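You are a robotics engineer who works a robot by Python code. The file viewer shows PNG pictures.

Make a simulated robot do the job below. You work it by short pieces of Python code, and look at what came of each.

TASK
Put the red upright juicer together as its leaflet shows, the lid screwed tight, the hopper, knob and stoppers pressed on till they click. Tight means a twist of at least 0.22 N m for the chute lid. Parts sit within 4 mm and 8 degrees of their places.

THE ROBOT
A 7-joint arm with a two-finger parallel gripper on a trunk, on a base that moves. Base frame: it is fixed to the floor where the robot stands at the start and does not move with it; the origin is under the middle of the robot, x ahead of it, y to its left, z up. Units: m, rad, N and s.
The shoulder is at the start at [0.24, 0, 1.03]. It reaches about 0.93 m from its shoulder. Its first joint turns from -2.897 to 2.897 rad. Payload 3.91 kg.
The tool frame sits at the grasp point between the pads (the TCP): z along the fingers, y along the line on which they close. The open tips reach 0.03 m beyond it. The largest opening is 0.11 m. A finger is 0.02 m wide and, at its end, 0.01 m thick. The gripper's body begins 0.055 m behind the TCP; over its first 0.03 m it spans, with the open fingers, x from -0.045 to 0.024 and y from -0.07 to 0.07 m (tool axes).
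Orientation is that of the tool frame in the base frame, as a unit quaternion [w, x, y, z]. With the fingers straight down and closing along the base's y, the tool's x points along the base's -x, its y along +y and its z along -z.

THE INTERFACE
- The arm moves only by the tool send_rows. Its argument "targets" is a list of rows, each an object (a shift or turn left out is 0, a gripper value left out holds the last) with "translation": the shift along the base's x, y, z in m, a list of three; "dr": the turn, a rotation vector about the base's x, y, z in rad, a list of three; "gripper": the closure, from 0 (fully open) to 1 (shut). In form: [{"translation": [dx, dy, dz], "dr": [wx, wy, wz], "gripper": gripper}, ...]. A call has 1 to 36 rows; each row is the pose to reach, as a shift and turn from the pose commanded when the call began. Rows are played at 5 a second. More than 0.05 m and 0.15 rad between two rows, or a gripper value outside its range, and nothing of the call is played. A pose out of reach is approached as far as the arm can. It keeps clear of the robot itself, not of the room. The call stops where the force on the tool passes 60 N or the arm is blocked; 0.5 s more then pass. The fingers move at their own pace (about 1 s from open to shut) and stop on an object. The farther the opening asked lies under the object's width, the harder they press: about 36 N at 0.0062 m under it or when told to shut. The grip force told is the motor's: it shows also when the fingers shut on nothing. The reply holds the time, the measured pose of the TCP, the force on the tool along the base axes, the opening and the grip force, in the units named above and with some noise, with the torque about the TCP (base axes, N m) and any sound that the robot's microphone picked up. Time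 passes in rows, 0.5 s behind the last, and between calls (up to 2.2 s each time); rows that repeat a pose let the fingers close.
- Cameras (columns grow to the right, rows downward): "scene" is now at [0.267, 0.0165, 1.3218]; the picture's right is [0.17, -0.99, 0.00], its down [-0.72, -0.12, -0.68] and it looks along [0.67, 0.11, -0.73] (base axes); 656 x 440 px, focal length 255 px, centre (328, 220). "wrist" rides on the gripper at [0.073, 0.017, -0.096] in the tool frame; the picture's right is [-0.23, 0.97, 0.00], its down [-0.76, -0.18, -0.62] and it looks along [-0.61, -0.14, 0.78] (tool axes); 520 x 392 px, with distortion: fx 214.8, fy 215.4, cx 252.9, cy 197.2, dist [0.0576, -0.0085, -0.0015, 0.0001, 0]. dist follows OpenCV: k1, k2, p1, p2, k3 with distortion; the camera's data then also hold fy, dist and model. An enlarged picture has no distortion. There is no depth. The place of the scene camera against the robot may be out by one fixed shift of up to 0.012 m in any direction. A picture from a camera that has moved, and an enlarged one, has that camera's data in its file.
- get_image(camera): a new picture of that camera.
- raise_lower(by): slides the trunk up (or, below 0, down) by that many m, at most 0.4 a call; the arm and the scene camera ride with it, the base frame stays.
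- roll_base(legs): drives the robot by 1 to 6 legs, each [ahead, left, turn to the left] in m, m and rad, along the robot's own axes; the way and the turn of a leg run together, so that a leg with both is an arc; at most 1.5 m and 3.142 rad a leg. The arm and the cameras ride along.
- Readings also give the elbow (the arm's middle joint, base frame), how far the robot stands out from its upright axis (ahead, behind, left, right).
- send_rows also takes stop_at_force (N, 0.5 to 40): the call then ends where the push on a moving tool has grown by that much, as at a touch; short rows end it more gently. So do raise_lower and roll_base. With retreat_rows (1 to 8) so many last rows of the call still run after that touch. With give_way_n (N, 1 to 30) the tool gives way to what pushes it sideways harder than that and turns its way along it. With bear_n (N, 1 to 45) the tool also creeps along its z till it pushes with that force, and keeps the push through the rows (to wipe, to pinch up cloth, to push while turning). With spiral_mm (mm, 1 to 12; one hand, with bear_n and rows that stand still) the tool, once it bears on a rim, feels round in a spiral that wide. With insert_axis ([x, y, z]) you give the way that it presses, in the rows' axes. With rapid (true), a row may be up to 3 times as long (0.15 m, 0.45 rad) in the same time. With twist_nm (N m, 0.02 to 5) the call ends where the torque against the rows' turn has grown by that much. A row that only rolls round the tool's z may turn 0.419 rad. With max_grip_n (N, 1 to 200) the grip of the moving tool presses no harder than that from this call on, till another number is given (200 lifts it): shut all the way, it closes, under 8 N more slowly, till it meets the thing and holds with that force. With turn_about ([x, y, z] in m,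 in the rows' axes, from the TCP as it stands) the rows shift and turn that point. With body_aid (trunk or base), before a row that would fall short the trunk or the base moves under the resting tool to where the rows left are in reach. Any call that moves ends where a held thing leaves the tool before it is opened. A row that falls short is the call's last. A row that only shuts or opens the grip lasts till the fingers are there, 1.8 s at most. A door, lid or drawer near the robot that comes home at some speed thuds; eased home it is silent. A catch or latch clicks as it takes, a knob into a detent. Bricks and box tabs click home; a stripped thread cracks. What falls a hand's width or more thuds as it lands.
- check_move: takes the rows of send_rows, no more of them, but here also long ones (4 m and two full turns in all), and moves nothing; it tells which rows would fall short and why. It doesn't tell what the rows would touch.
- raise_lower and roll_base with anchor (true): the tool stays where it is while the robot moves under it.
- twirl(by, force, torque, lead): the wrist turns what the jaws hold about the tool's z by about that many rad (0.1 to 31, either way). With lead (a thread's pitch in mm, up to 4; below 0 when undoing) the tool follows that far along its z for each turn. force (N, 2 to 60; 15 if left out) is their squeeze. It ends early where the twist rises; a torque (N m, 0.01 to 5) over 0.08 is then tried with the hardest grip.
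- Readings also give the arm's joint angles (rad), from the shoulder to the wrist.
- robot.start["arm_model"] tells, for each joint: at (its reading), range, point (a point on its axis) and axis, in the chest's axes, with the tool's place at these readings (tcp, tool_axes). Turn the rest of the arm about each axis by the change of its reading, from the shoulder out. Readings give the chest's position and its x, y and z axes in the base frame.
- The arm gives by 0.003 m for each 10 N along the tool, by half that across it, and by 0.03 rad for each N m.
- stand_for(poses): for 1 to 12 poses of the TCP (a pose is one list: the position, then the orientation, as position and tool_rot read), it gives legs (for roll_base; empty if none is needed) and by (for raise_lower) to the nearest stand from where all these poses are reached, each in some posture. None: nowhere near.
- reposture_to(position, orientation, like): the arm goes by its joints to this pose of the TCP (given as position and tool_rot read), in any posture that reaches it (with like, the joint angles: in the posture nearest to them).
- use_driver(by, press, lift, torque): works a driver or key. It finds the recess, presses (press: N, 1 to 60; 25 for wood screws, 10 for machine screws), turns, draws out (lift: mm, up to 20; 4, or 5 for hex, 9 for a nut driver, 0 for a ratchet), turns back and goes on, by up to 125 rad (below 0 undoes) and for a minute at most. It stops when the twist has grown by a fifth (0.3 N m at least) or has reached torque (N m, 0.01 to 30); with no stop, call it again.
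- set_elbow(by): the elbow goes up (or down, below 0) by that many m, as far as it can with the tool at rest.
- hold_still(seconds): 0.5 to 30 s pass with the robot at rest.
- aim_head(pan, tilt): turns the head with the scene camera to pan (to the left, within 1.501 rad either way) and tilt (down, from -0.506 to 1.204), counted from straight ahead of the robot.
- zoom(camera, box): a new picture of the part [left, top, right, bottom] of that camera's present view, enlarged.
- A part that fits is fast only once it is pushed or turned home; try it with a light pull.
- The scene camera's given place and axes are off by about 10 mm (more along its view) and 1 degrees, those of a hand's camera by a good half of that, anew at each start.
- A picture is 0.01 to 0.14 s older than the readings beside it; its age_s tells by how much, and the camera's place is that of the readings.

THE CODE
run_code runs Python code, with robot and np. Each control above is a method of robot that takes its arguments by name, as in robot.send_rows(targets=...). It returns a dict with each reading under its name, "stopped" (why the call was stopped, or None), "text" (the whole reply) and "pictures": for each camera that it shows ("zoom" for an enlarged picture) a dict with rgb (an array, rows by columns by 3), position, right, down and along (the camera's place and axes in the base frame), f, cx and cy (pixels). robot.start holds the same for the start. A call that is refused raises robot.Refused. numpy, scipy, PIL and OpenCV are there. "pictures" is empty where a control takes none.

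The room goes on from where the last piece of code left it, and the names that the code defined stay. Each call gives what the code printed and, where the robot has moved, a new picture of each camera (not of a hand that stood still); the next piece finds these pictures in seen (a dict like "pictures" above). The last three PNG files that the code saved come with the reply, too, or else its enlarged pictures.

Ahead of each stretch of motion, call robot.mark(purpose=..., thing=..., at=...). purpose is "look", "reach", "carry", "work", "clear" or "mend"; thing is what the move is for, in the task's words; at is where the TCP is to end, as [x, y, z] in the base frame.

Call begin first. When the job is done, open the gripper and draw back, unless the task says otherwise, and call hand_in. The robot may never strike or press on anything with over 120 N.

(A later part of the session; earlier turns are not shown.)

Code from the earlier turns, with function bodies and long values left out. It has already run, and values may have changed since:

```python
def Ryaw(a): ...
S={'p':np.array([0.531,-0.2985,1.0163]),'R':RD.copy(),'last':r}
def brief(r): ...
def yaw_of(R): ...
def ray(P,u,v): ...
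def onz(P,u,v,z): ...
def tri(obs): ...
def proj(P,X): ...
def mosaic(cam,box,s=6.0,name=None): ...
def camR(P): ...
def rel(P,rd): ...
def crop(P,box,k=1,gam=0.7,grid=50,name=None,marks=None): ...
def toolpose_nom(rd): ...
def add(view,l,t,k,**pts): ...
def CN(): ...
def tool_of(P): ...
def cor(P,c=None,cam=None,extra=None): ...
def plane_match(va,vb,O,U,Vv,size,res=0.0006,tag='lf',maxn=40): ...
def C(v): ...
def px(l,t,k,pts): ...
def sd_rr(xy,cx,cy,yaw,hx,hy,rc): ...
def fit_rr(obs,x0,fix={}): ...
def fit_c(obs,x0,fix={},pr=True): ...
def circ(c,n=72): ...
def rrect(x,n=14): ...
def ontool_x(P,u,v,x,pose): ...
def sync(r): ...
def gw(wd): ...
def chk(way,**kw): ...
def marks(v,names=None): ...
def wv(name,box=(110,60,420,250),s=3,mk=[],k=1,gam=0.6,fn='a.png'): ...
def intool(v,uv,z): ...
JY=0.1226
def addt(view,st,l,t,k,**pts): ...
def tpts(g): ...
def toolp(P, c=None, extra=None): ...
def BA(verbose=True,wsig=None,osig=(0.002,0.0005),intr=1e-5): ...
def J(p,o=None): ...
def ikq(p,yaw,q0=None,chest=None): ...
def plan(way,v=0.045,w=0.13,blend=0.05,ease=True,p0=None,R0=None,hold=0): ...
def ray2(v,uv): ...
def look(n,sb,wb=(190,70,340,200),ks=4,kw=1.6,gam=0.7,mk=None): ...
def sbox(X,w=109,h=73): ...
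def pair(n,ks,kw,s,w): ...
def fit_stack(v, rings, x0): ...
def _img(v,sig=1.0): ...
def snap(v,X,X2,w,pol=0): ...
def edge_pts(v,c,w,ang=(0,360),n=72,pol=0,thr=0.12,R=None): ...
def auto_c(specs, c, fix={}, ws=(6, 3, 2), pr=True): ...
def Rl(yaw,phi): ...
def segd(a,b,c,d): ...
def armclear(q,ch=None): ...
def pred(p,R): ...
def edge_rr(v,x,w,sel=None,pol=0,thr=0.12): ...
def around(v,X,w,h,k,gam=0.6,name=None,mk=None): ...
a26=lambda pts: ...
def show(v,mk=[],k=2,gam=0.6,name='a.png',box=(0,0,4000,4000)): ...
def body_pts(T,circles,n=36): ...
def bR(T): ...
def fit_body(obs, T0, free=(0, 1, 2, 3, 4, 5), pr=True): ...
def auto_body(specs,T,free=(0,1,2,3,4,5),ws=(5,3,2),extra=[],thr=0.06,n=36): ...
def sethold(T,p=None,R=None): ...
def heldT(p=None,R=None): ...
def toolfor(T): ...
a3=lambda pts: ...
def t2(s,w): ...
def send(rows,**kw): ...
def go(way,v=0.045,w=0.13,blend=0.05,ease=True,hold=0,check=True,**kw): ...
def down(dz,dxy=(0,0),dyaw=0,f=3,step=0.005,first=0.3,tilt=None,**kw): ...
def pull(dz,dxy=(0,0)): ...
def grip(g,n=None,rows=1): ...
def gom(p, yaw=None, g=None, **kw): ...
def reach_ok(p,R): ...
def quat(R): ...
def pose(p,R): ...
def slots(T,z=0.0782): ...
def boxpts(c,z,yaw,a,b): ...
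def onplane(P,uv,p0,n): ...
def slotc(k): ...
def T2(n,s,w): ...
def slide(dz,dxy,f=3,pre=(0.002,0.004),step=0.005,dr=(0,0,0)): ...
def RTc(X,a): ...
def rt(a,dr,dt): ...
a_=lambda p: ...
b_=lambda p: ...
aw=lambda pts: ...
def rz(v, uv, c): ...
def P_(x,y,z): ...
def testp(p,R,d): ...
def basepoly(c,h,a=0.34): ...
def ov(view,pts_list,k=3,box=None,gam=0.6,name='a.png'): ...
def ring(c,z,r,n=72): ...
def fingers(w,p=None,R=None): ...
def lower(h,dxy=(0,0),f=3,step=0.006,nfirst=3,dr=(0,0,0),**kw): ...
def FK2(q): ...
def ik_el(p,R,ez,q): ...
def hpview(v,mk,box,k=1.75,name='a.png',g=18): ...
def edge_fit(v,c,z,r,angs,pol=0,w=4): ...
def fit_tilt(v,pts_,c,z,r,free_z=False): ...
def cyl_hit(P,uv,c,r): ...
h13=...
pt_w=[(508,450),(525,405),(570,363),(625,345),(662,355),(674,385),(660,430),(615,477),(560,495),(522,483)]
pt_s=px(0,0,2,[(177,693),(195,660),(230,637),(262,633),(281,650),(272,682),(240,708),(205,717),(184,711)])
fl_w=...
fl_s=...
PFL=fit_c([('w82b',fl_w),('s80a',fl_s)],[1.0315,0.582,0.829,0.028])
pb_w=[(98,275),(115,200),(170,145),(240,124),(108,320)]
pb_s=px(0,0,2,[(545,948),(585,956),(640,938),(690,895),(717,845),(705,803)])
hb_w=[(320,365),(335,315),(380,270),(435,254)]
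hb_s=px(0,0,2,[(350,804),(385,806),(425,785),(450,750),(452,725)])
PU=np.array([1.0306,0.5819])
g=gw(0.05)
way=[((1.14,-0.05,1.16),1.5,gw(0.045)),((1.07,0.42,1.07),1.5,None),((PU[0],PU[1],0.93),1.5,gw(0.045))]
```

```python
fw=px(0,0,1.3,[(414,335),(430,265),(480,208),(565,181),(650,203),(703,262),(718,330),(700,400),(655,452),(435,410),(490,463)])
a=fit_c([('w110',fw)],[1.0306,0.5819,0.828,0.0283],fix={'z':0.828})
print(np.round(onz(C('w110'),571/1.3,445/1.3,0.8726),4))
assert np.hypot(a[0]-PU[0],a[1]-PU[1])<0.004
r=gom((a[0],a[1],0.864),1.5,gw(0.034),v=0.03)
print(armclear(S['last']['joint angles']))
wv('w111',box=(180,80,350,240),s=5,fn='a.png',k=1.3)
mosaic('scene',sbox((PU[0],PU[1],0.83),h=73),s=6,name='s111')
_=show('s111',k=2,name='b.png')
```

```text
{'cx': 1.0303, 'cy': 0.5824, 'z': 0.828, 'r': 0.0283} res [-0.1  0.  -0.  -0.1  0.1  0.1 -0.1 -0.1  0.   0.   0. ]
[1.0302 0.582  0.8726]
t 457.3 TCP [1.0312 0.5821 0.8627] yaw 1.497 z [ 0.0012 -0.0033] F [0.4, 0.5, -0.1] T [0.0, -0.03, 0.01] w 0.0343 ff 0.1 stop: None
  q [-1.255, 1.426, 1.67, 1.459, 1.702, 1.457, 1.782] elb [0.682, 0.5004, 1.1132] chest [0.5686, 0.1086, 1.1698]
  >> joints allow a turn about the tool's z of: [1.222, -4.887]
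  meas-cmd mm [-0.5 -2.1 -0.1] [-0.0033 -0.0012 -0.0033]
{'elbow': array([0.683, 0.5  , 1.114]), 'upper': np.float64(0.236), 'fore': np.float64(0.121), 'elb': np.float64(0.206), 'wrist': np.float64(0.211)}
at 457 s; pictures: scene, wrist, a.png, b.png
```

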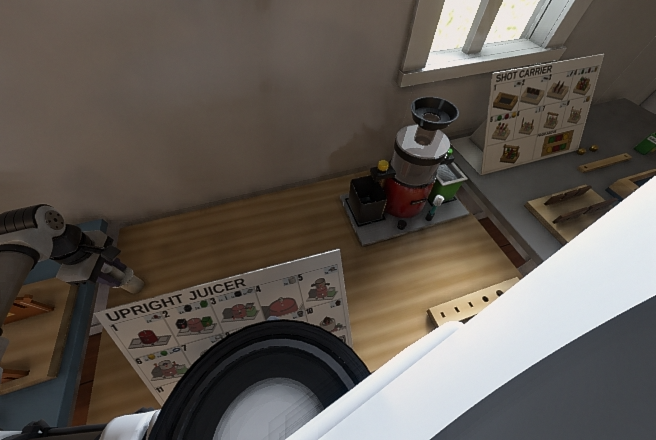

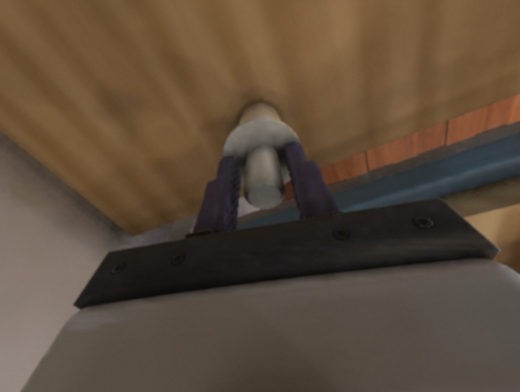

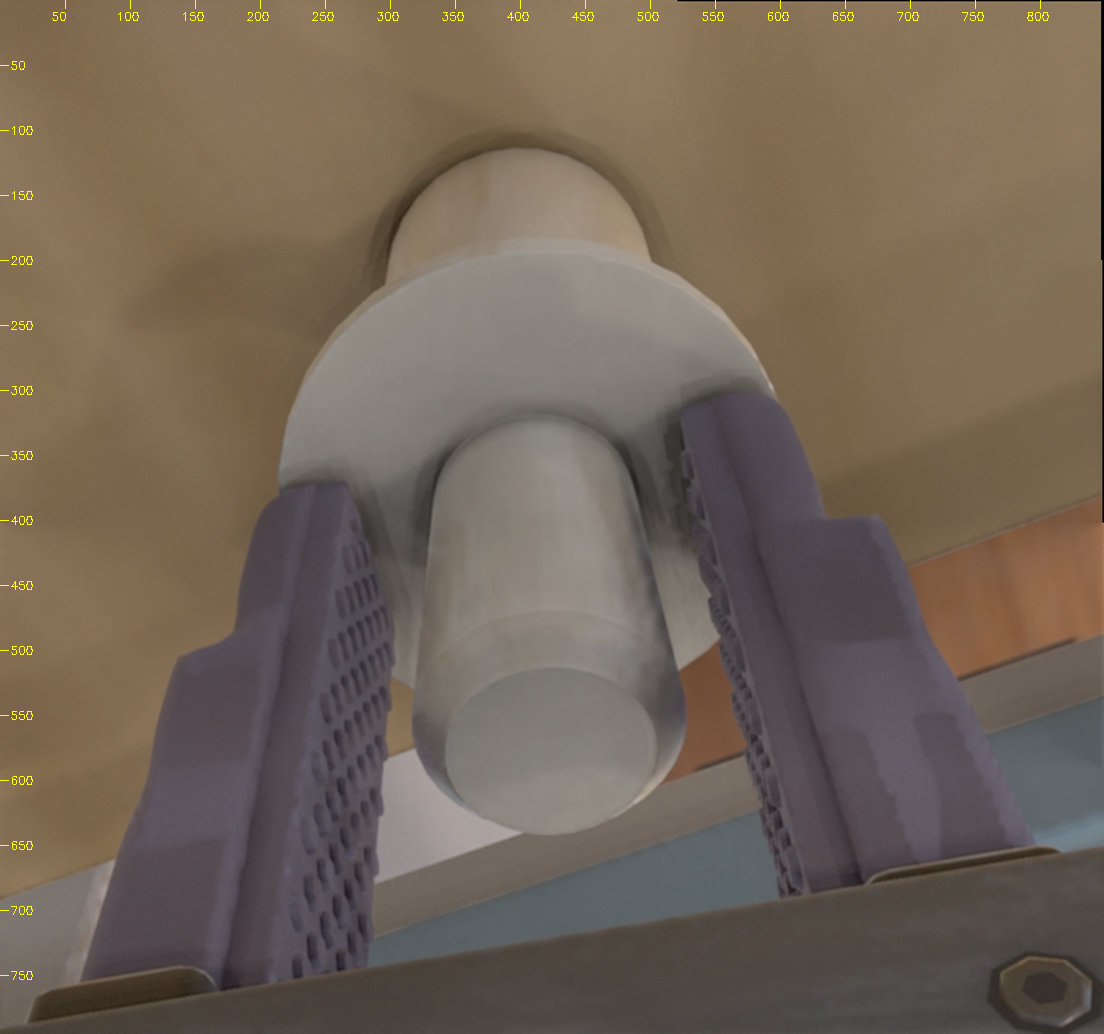

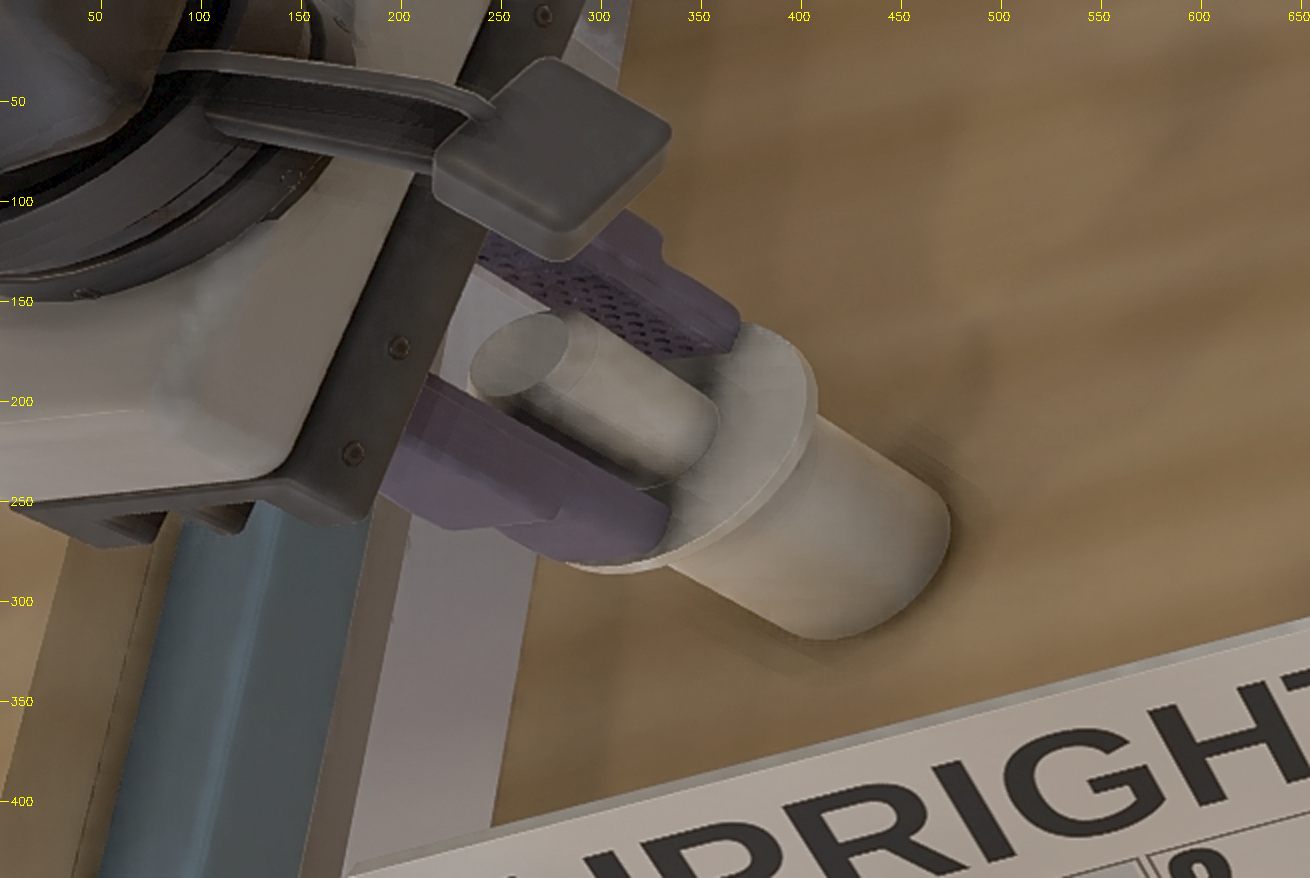

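```python
r=grip(1.0,25)
wv('w112',box=(180,80,350,240),s=5,fn='a.png',k=1.3)
bw_=px(0,0,1.3,[(387,275),(405,220),(450,170),(525,148),(595,168),(635,215),(650,258)])
a=fit_c([('w111',bw_)],[1.0306,0.5819,0.759,0.0196],fix={'z':0.7595}); print(np.round(S['R'].T@(np.array(a[:3])-S['p']),4))
X=onz(C('w111'),550/1.3,750/1.3,0.8726); print(np.round(X,4))
sethold([1.0308,0.5822,0.759,0,0,0])
rad=np.array([0.522,-0.39]); rad/=np.linalg.norm(rad)
HC=np.array([1.1843,-0.2477])
wayP=[((1.031,0.58,0.95),None,None),((1.05,0.28,1.16),None,None),((1.085,-0.10,1.232),None,None),((*(HC-0.03*rad),1.228),None,None),((HC[0],HC[1],1.205),1.5,None)]
chk(wayP,v=0.045,blend=[0.06,0.12,0.06,0.015])
```

```text
t 458.4 TCP [1.0318 0.5834 0.8623] yaw 1.497 z [-0.0009 -0.0029] F [-0.2, -0.4, -1.1] T [0.02, 0.01, -0.01] w 0.0225 ff 19.5 stop: None
  q [-1.253, 1.428, 1.67, 1.457, 1.7, 1.457, 1.784] elb [0.682, 0.5004, 1.1132] chest [0.5686, 0.1087, 1.1698]
  >> mean force: [-0.06, 0.23, 0.12]
  >> joints allow a turn about the tool's z of: [1.222, -4.887]
{'cx': 1.0305, 'cy': 0.5822, 'z': 0.7595, 'r': 0.0196} res [ 0.2 -0.2 -0.1  0.   0.2 -0.1 -0. ]
[0.001  0.0012 0.1028]
[1.0304 0.5821 0.8726]
held at [0.001  0.0008 0.1033]
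25 rows: every row is in reach
at 458 s; pictures: scene, wrist, a.png
```

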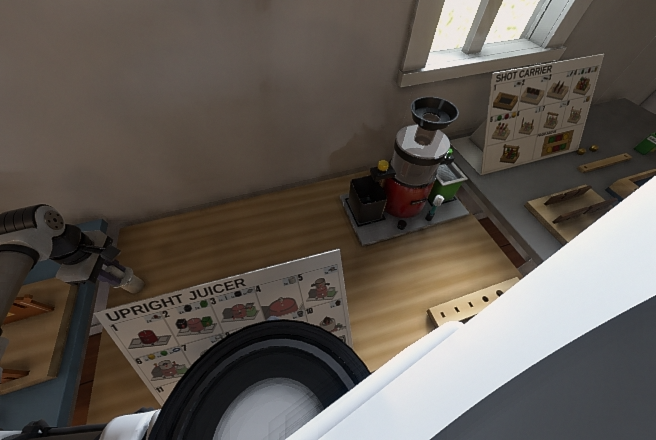

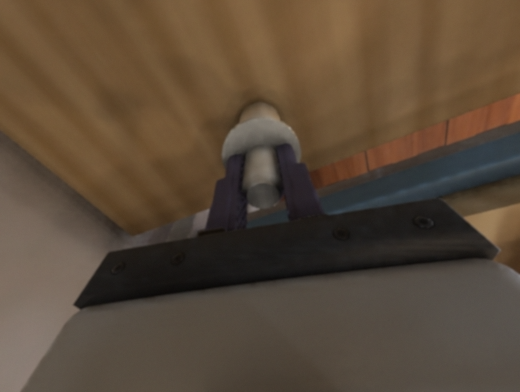

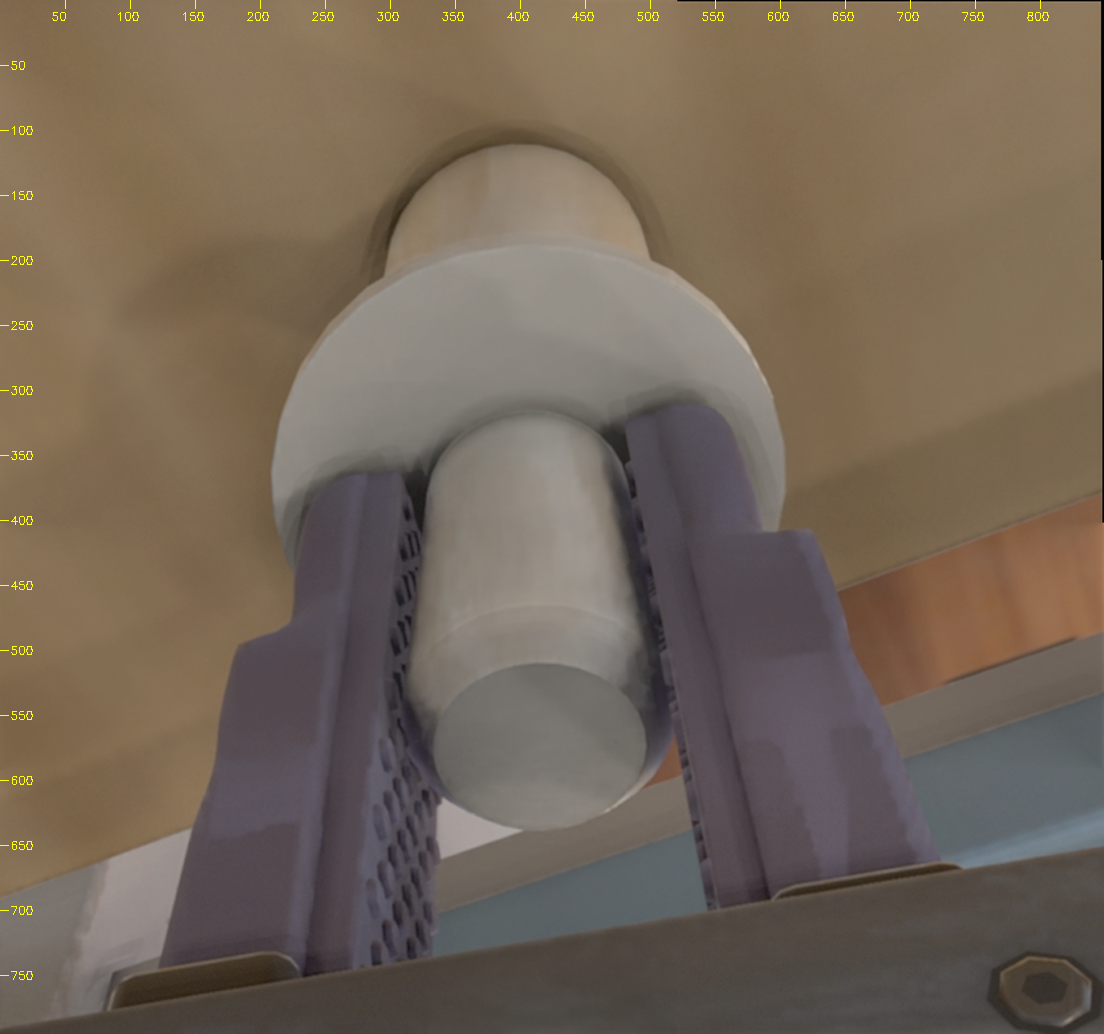

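```python
robot.mark(purpose='carry',thing='pusher',at=[HC[0],HC[1],1.127])
r=go(wayP,v=0.045,blend=[0.06,0.12,0.06,0.015])
print(heldT())
wv('w113',box=(170,30,360,240),s=5,fn='a.png',k=1.2,gam=0.5)
mosaic('scene',sbox((1.184,-0.248,1.12),h=73),s=6,name='s113')
_=show('s113',k=2,name='b.png',gam=0.5)
```

```text
t 464.0 TCP [ 1.1843 -0.2479  1.2037] yaw 1.499 z [0.001  0.0005] F [-0.3, 0.9, 0.1] T [0.01, -0.05, -0.01] w 0.0225 ff 19.5 stop: None
  q [0.595, 1.962, 1.599, 0.756, 1.279, 1.833, 0.616] elb [0.9758, 0.0278, 1.3077] chest [0.5681, 0.1082, 1.1704]
  >> joints allow a turn about the tool's z of: [2.269, -3.665]
  meas-cmd mm [ 0.  -0.2 -1.3] [ 0.0005 -0.001  -0.0011]
[ 1.1835 -0.2488  1.1004  0.0034 -0.0019  0.0024]
at 464 s; pictures: scene, wrist, a.png, b.png
```

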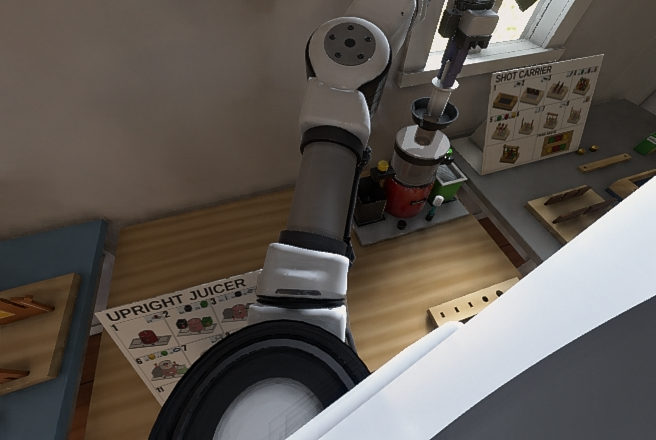

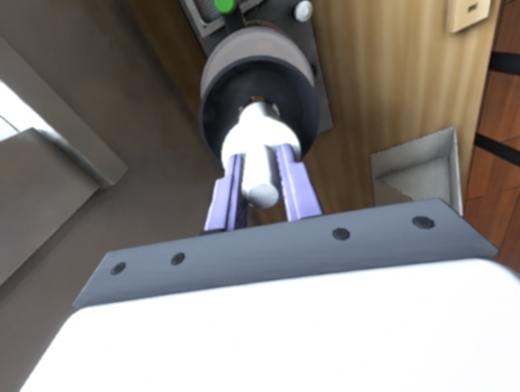

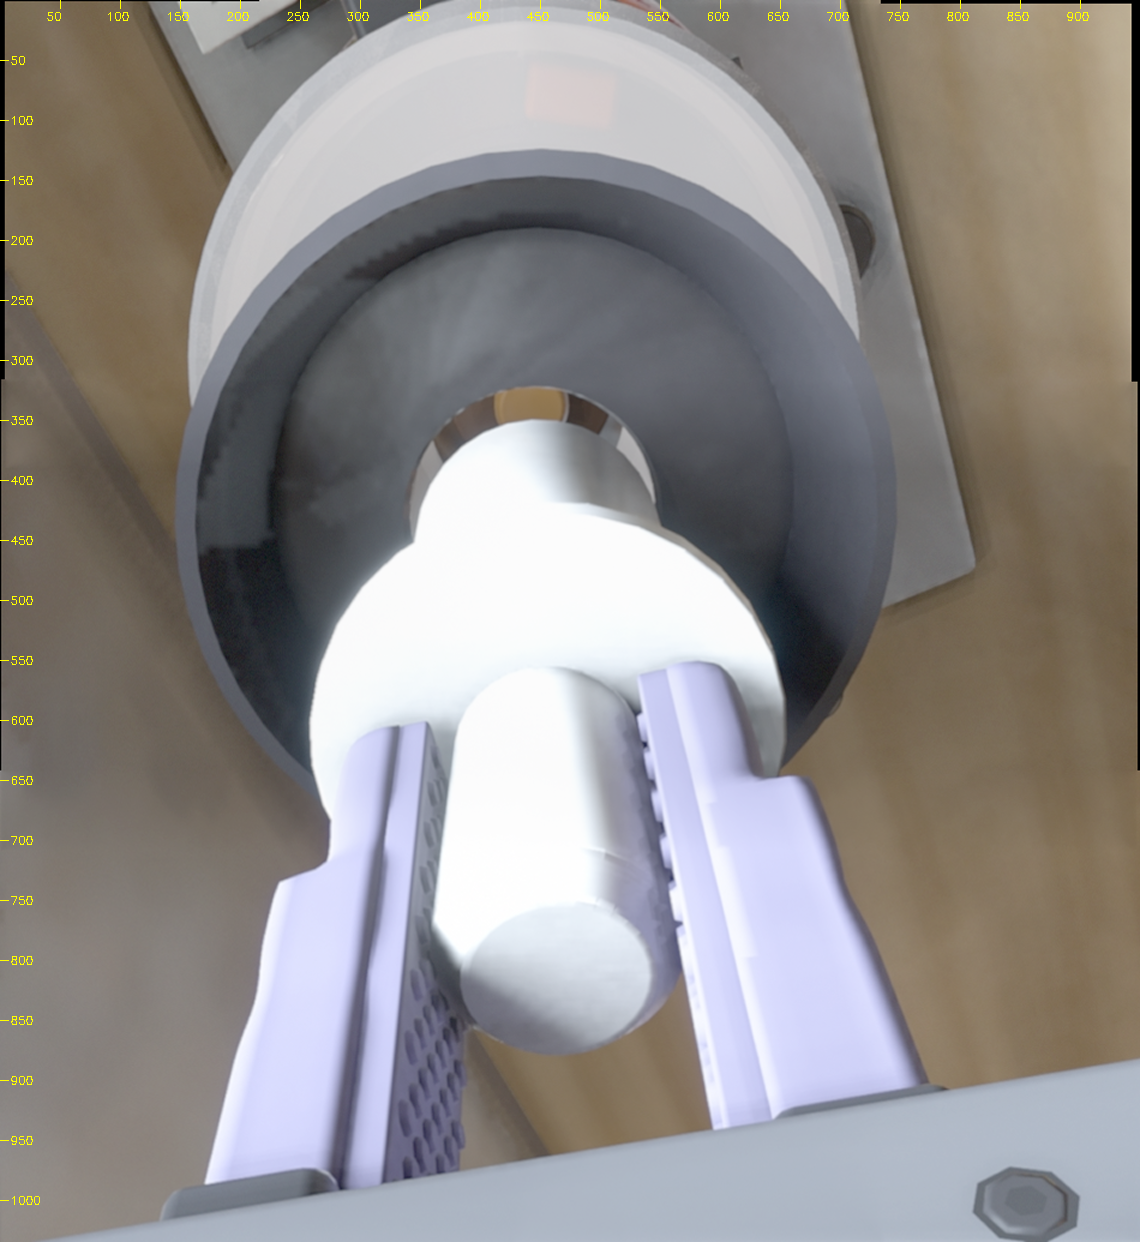

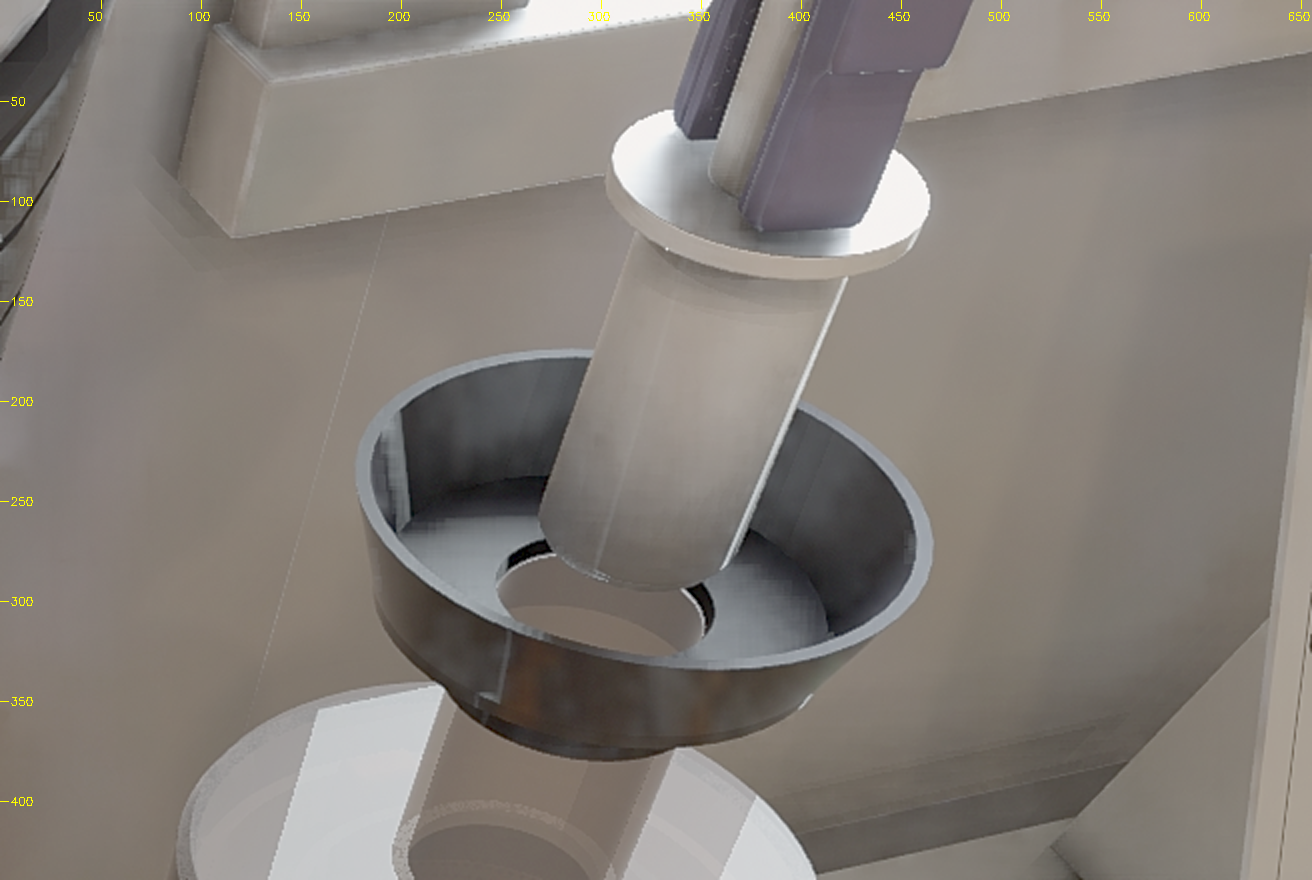

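```python
hr=px(0,0,2,[(355,470),(368,418),(415,377),(485,354),(565,348),(810,405),(875,448),(920,500),(933,545),(917,597),(868,638),(795,663),(715,670),(595,658),(490,624),(413,573),(368,515)])
a=fit_c([('s113',hr)],[1.184,-0.248,1.1095,0.0553],fix={'z':1.1095})
pb=px(0,0,2,[(539,520),(550,548),(580,572),(620,586),(660,590),(700,583),(725,568)])
b=fit_c([('s113',pb)],[1.184,-0.248,1.1004,0.0196],fix={'z':1.1004,'r':0.0196})
print('scene along n',np.dot(np.array(b[:2])-np.array(a[:2]),[0.58,0.815]))
hw_=px(0,0,1.2,[(409,505),(422,455),(465,408),(535,386),(595,400),(638,440),(657,495)])
a=fit_c([('w113',hw_)],[1.184,-0.248,1.0885,0.0217],fix={'z':1.0885,'r':0.0217})
rw_=px(0,0,1.2,[(176,520),(195,395),(265,270),(390,180),(540,148),(680,180),(795,260),(870,370),(897,490),(880,620),(820,730),(200,640),(265,745)])
a2=fit_c([('w113',rw_)],[1.184,-0.248,1.1095,0.0553],fix={'z':1.1095})
pw_=px(0,0,1.2,[(418,520),(437,470),(480,434),(540,419),(595,433),(630,465),(650,505)])
b=fit_c([('w113',pw_)],[1.184,-0.248,1.1004,0.0196],fix={'z':1.1004,'r':0.0196})
print('wrist',np.round(np.array(b[:2])-np.array(a[:2]),4),np.round(np.array(b[:2])-np.array(a2[:2]),4))
```

```text
{'cx': 1.1801, 'cy': -0.2468, 'z': 1.1095, 'r': 0.0559} res [-0.8  0.2  0.9  0.8 -0.1 -0.4 -0.3  0.   0.1  0.   0.1  0.1 -0.1  0.2  0.5 -0.5 -1.2]
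{'cx': 1.183, 'cy': -0.2509, 'z': 1.1004, 'r': 0.0196} res [-0.6 -0.3  0.2  0.3  0.1 -0.3 -0.5]
scene along n -0.0017177043341599148
{'cx': 1.1842, 'cy': -0.2479, 'z': 1.0885, 'r': 0.0217} res [-0.6 -0.1  0.   0.1  0.2 -0.2 -0.8]
{'cx': 1.1843, 'cy': -0.2482, 'z': 1.1095, 'r': 0.0552} res [ 0.   0.2  0.5  0.2  0.1 -0.4 -0.6 -0.2 -0.   0.4  0.4 -0.2 -0.6]
{'cx': 1.1842, 'cy': -0.2482, 'z': 1.1004, 'r': 0.0196} res [-0.4  0.  -0.   0.1  0.2 -0.2 -0.3]
wrist [-0.     -0.0003] [-0.0001 -0.    ]
at 464 s; pictures: none, as the robot has not moved
```

```python
r=lower(0.088,(0.0,0.0007),f=3,step=0.005,nfirst=1)
print(heldT())
wv('w114',box=(170,60,360,240),s=5,fn='a.png',k=1.2,gam=0.5)
mosaic('scene',sbox((1.184,-0.248,1.08),h=85),s=6,name='s114')
_=show('s114',k=2,name='b.png',gam=0.5)
```

```text
t 468.2 TCP [ 1.185  -0.2489  1.1255] yaw 1.496 z [0.0031 0.0013] F [-0.3, -0.7, -0.7] T [-0.02, -0.02, 0.0] w 0.0225 ff 19.7 stop: stopped in row 18: the force on the tool changed by as much as was asked; the commanded pose now lies on the row's line, as far along as the tool got
  q [0.51, 1.866, 1.618, 0.948, 1.306, 1.703, 0.532] elb [0.995, 0.0551, 1.2751] chest [0.5679, 0.1082, 1.1704]
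  >> joints allow a turn about the tool's z of: [2.443, -3.665]
  >> stopped in row 18: the force on the tool changed by as much as was asked; the commanded pose now lies on the row's line, as far along as the tool got
[ 1.1843 -0.2497  1.0222  0.0042 -0.004  -0.0006]
at 468 s; pictures: scene, wrist, a.png, b.png
```

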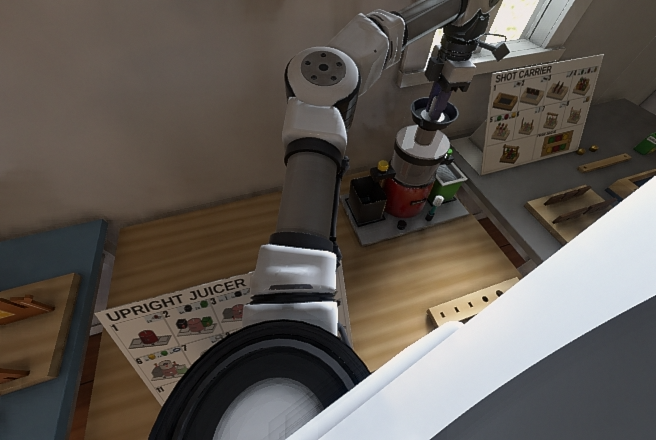

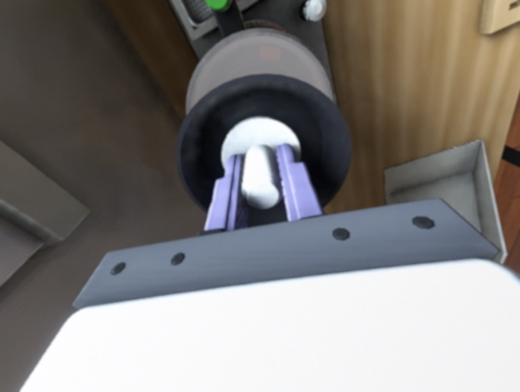

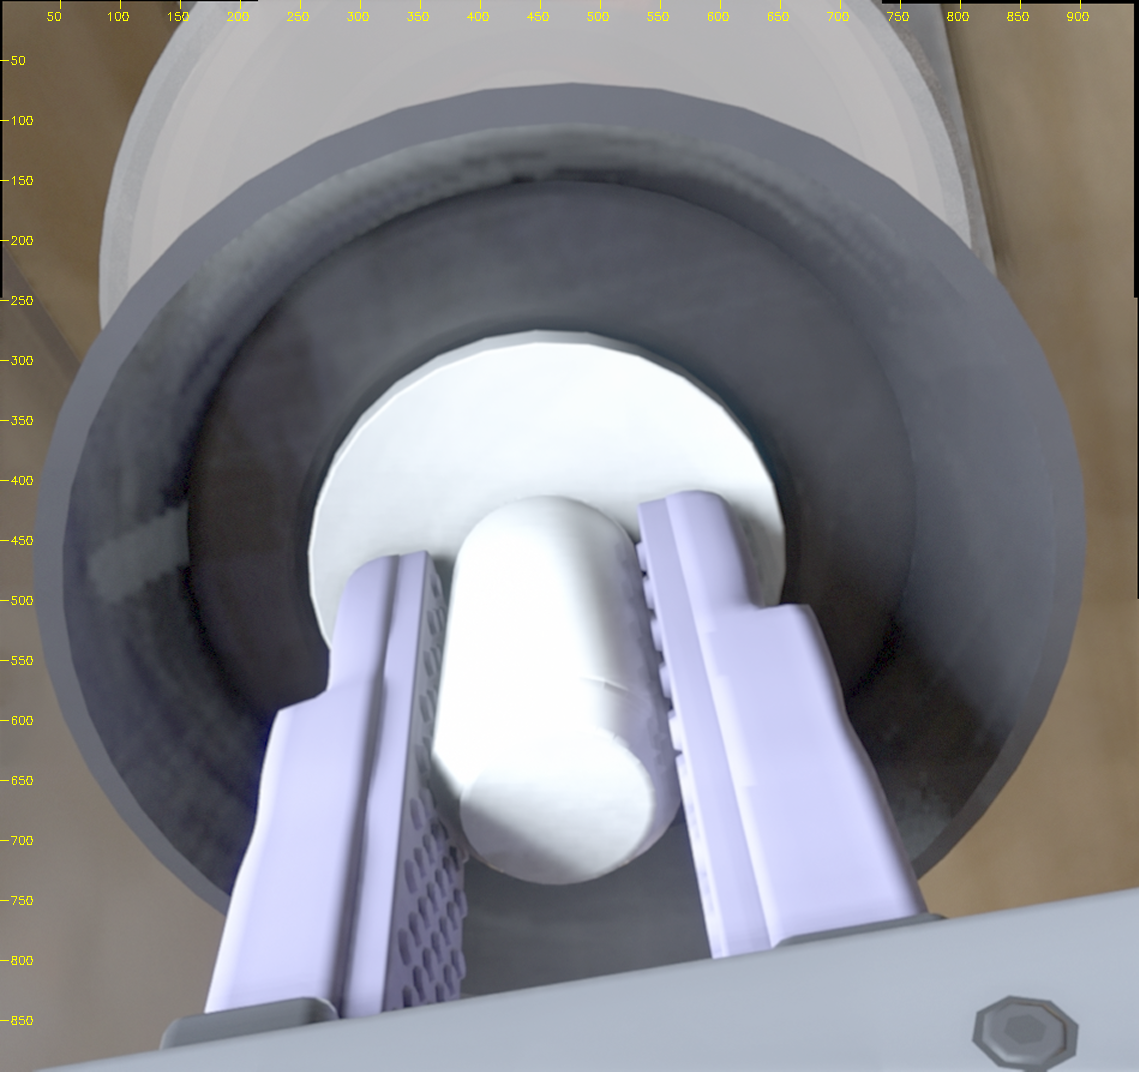

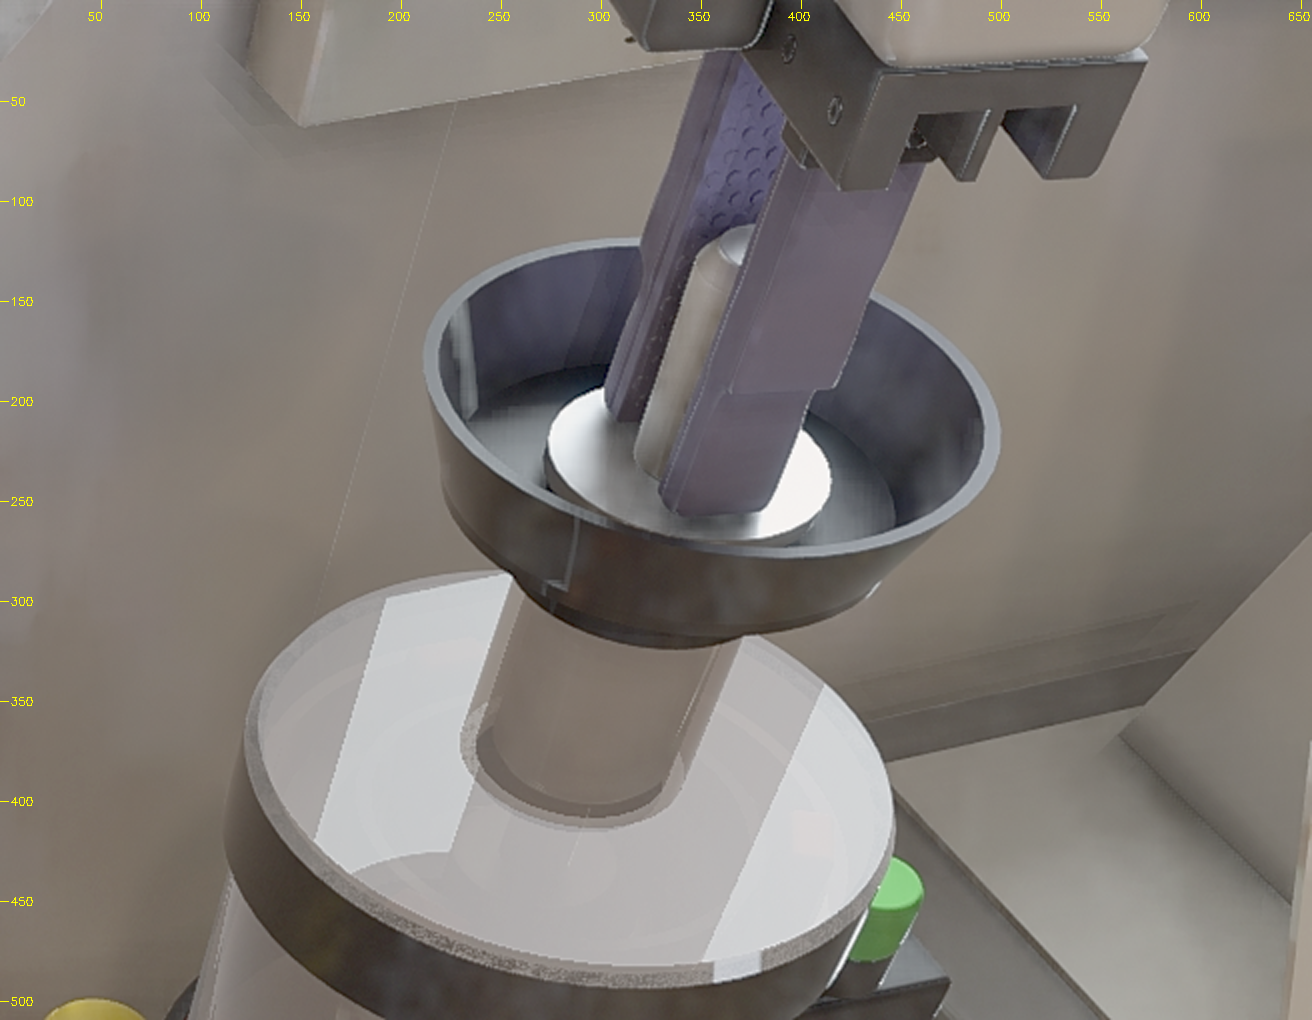

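```python
robot.mark(purpose='clear',thing='pusher',at=[1.04,0.0,1.19])
g=gw(0.05)
r=send([{'gripper':g},{'translation':[0,0,0.012],'gripper':g},{'translation':[0,0,0.038],'gripper':g},{'translation':[-0.002,0.002,0.06],'gripper':g}])
wv('w115',box=(130,0,390,240),s=4,fn='a.png',gam=0.5)
S['cmd']=None; S['yaw']=1.497
r=go([((1.04,0.0,1.19),1.5,0.0)],v=0.045)
mosaic('scene',(330,85,485,255),s=6,name='s116')
_=show('s116',k=1.3,name='b.png',gam=0.55)
```

```text
t 470.0 TCP [ 1.1831 -0.2464  1.1853] yaw 1.497 z [0.0042 0.0022] F [-0.7, -0.1, -0.5] T [0.0, -0.01, -0.01] w 0.0498 ff 0.1 stop: None
  q [0.555, 1.939, 1.592, 0.836, 1.281, 1.799, 0.581] elb [0.9832, 0.0432, 1.3004] chest [0.5682, 0.1081, 1.1704]
  >> joints allow a turn about the tool's z of: [2.443, -3.665]
  meas-cmd mm [ 0.1  0.5 -0.2] [ 0.0009 -0.0011  0.001 ]
t 472.0 TCP [1.0397 0.0009 1.192 ] yaw 1.502 z [ 0.0032 -0.0018] F [-0.8, 0.3, -0.6] T [-0.02, 0.0, 0.02] w 0.1099 ff 0.1 stop: None
  q [-0.377, 1.972, 1.21, 1.95, 1.061, 1.728, 0.305] elb [0.9273, 0.339, 1.3233] chest [0.568, 0.1082, 1.1704]
  >> joints allow a turn about the tool's z of: [2.793, -3.316]
  meas-cmd mm [-0.3  0.9  2. ] [-0.0018 -0.0032  0.0024]
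at 472 s; pictures: scene, wrist, a.png, b.png
```

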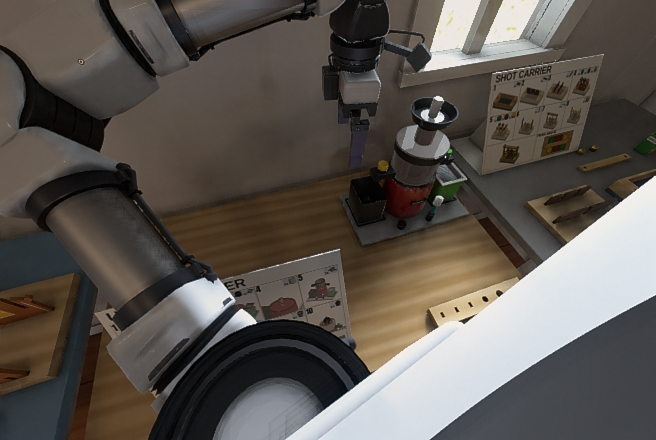

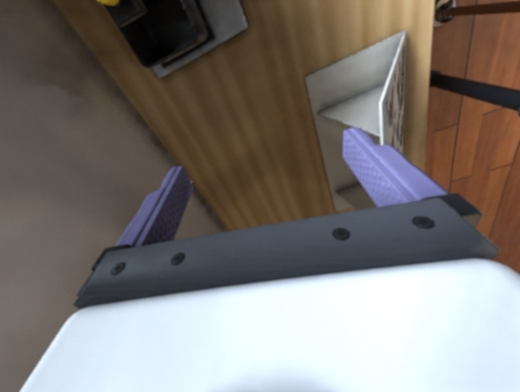

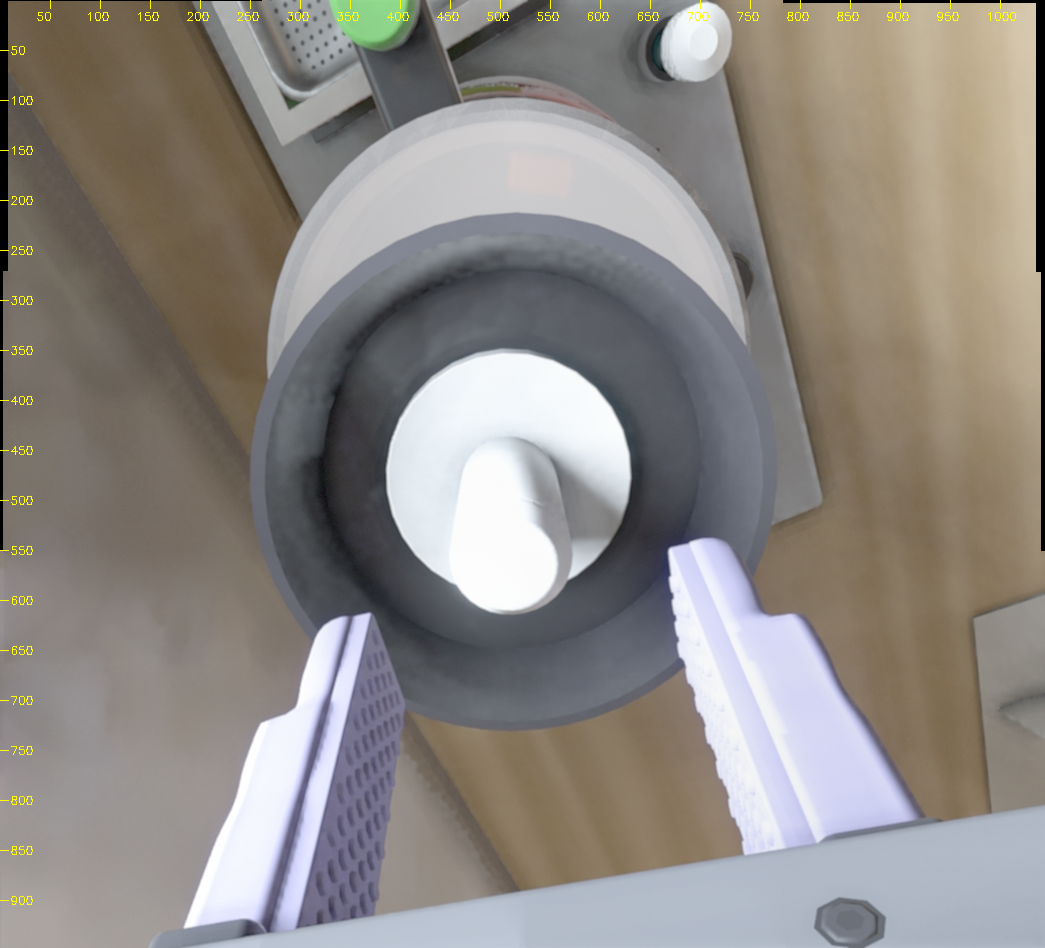

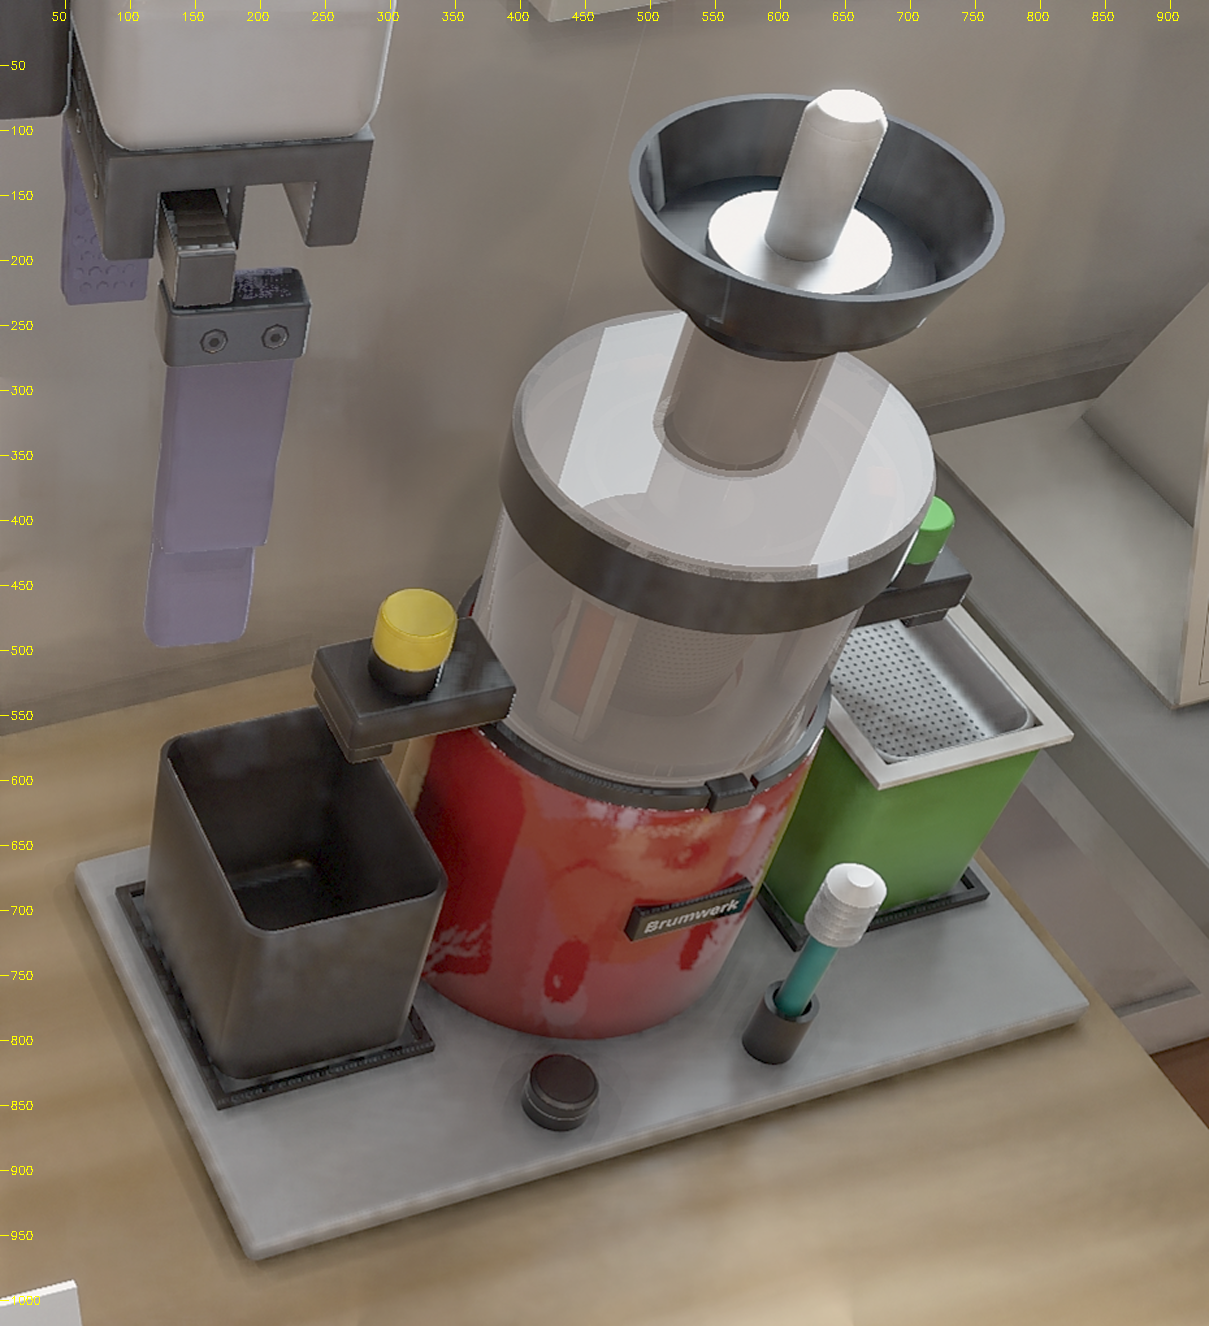

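```python
print('plate corner now',np.round(onz(C('s116'),255/1.3,1260/1.3,0.759),4))
print('plate corner before',np.round(onz(C('s80b'),192/1.3,125/1.3,0.759),4))
for v in ('s97','s116'):
    e=edge_fit(v,(1.1801,-0.2454),0.9963,0.0706,list(range(100,200,4)),w=4)
    a=fit_c([(v,e)],[1.1801,-0.2454,0.9963,0.0706],fix={'cx':1.1801,'cy':-0.2454,'r':0.0706},pr=False); print(v,'lid skirt z',round(a[2],4))
fw=[(386,478),(400,420),(445,370),(510,350),(575,368),(617,415),(631,470),(617,528),(400,535)]
a=fit_c([('w115',fw)],[1.184,-0.248,1.093,0.0283],fix={'r':0.0283})
rw=[(250,475),(268,380),(325,292),(415,232),(520,212),(625,235),(710,295),(762,380),(777,470),(520,730),(430,718),(300,630)]
a=fit_c([('w115',rw)],[1.184,-0.248,1.1095,0.0553],fix={'r':0.0553})
yl=onz(C('s116'),417/1.3,613/1.3,0.963); print('yellow',np.round(yl,4),'bowl turn deg',round(np.degrees(np.arctan2(yl[1]+0.2478,yl[0]-1.1832)-np.pi/2-JY),1))
_=show('s116',k=4,name='a.png',box=(330,400,680,680),gam=0.5)
```

```text
plate corner now [ 1.0361 -0.0738  0.759 ]
plate corner before [ 1.036  -0.0741  0.759 ]
s97 lid skirt z 0.9965
s116 lid skirt z 0.9964
{'cx': 1.1853, 'cy': -0.2491, 'z': 1.0889, 'r': 0.0283} res [-0.1 -0.3 -0.2  0.2  0.3 -0.  -0.1 -0.2  0.4]
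{'cx': 1.1847, 'cy': -0.2486, 'z': 1.1091, 'r': 0.0553} res [-0.1 -0.1 -0.  -0.1 -0.  -0.   0.1  0.1 -0.  -0.1 -0.1  0.6]
yellow [ 1.1737 -0.1471  0.963 ] bowl turn deg -1.6
at 472 s; pictures: a.png
```

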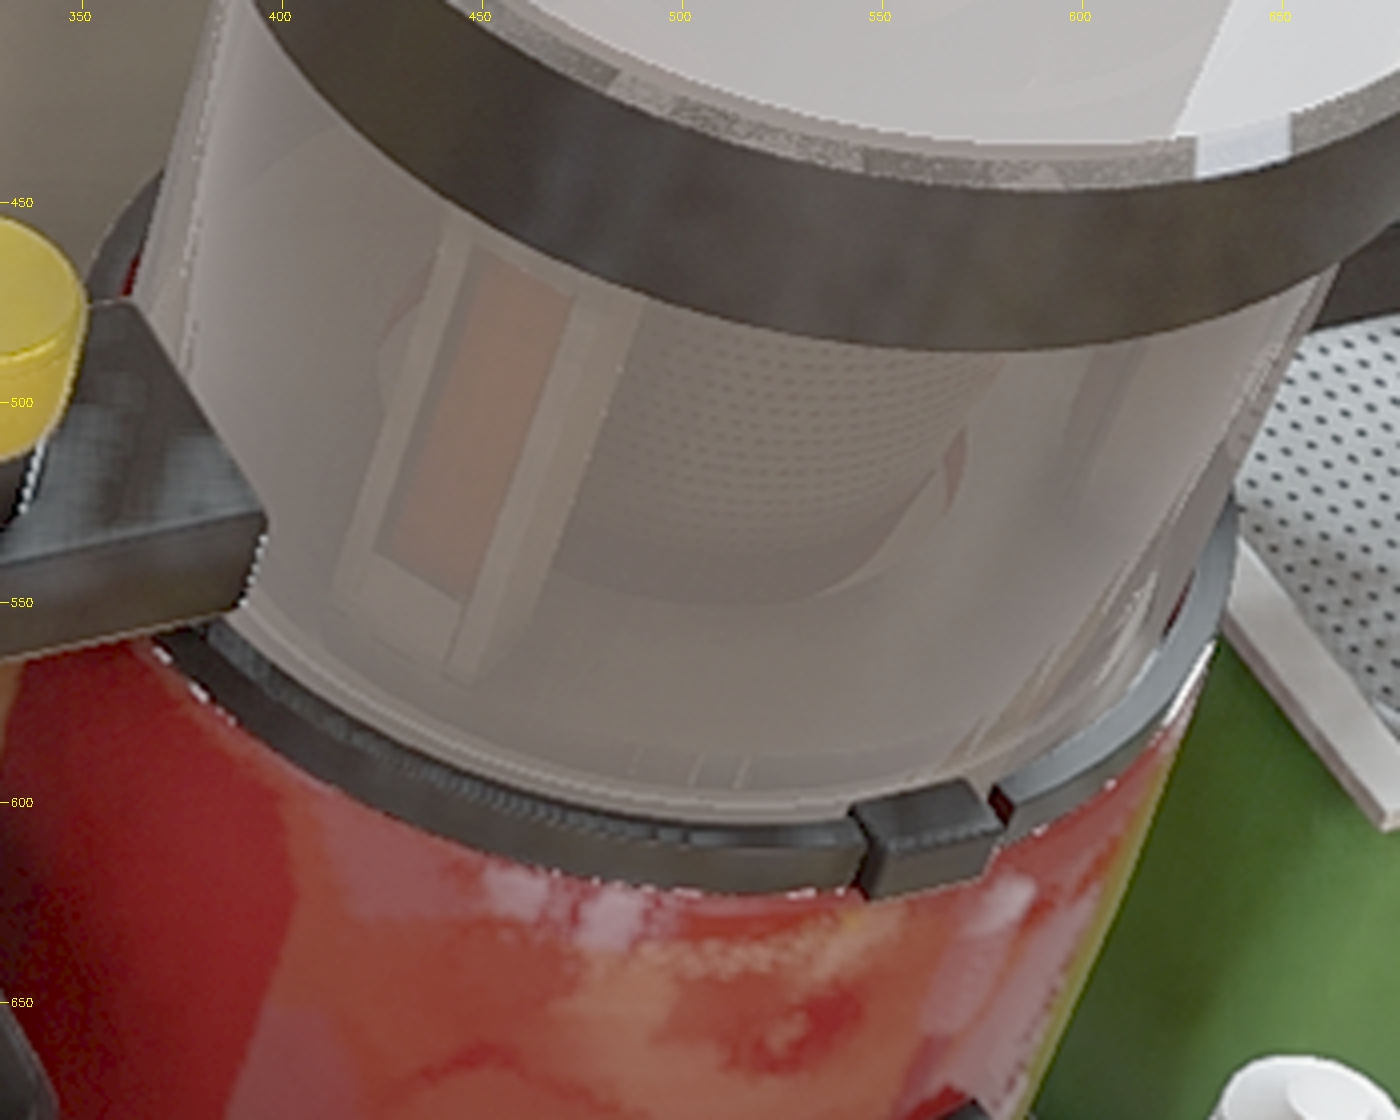

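Request:
hand_in()

```text
Handed in.
```

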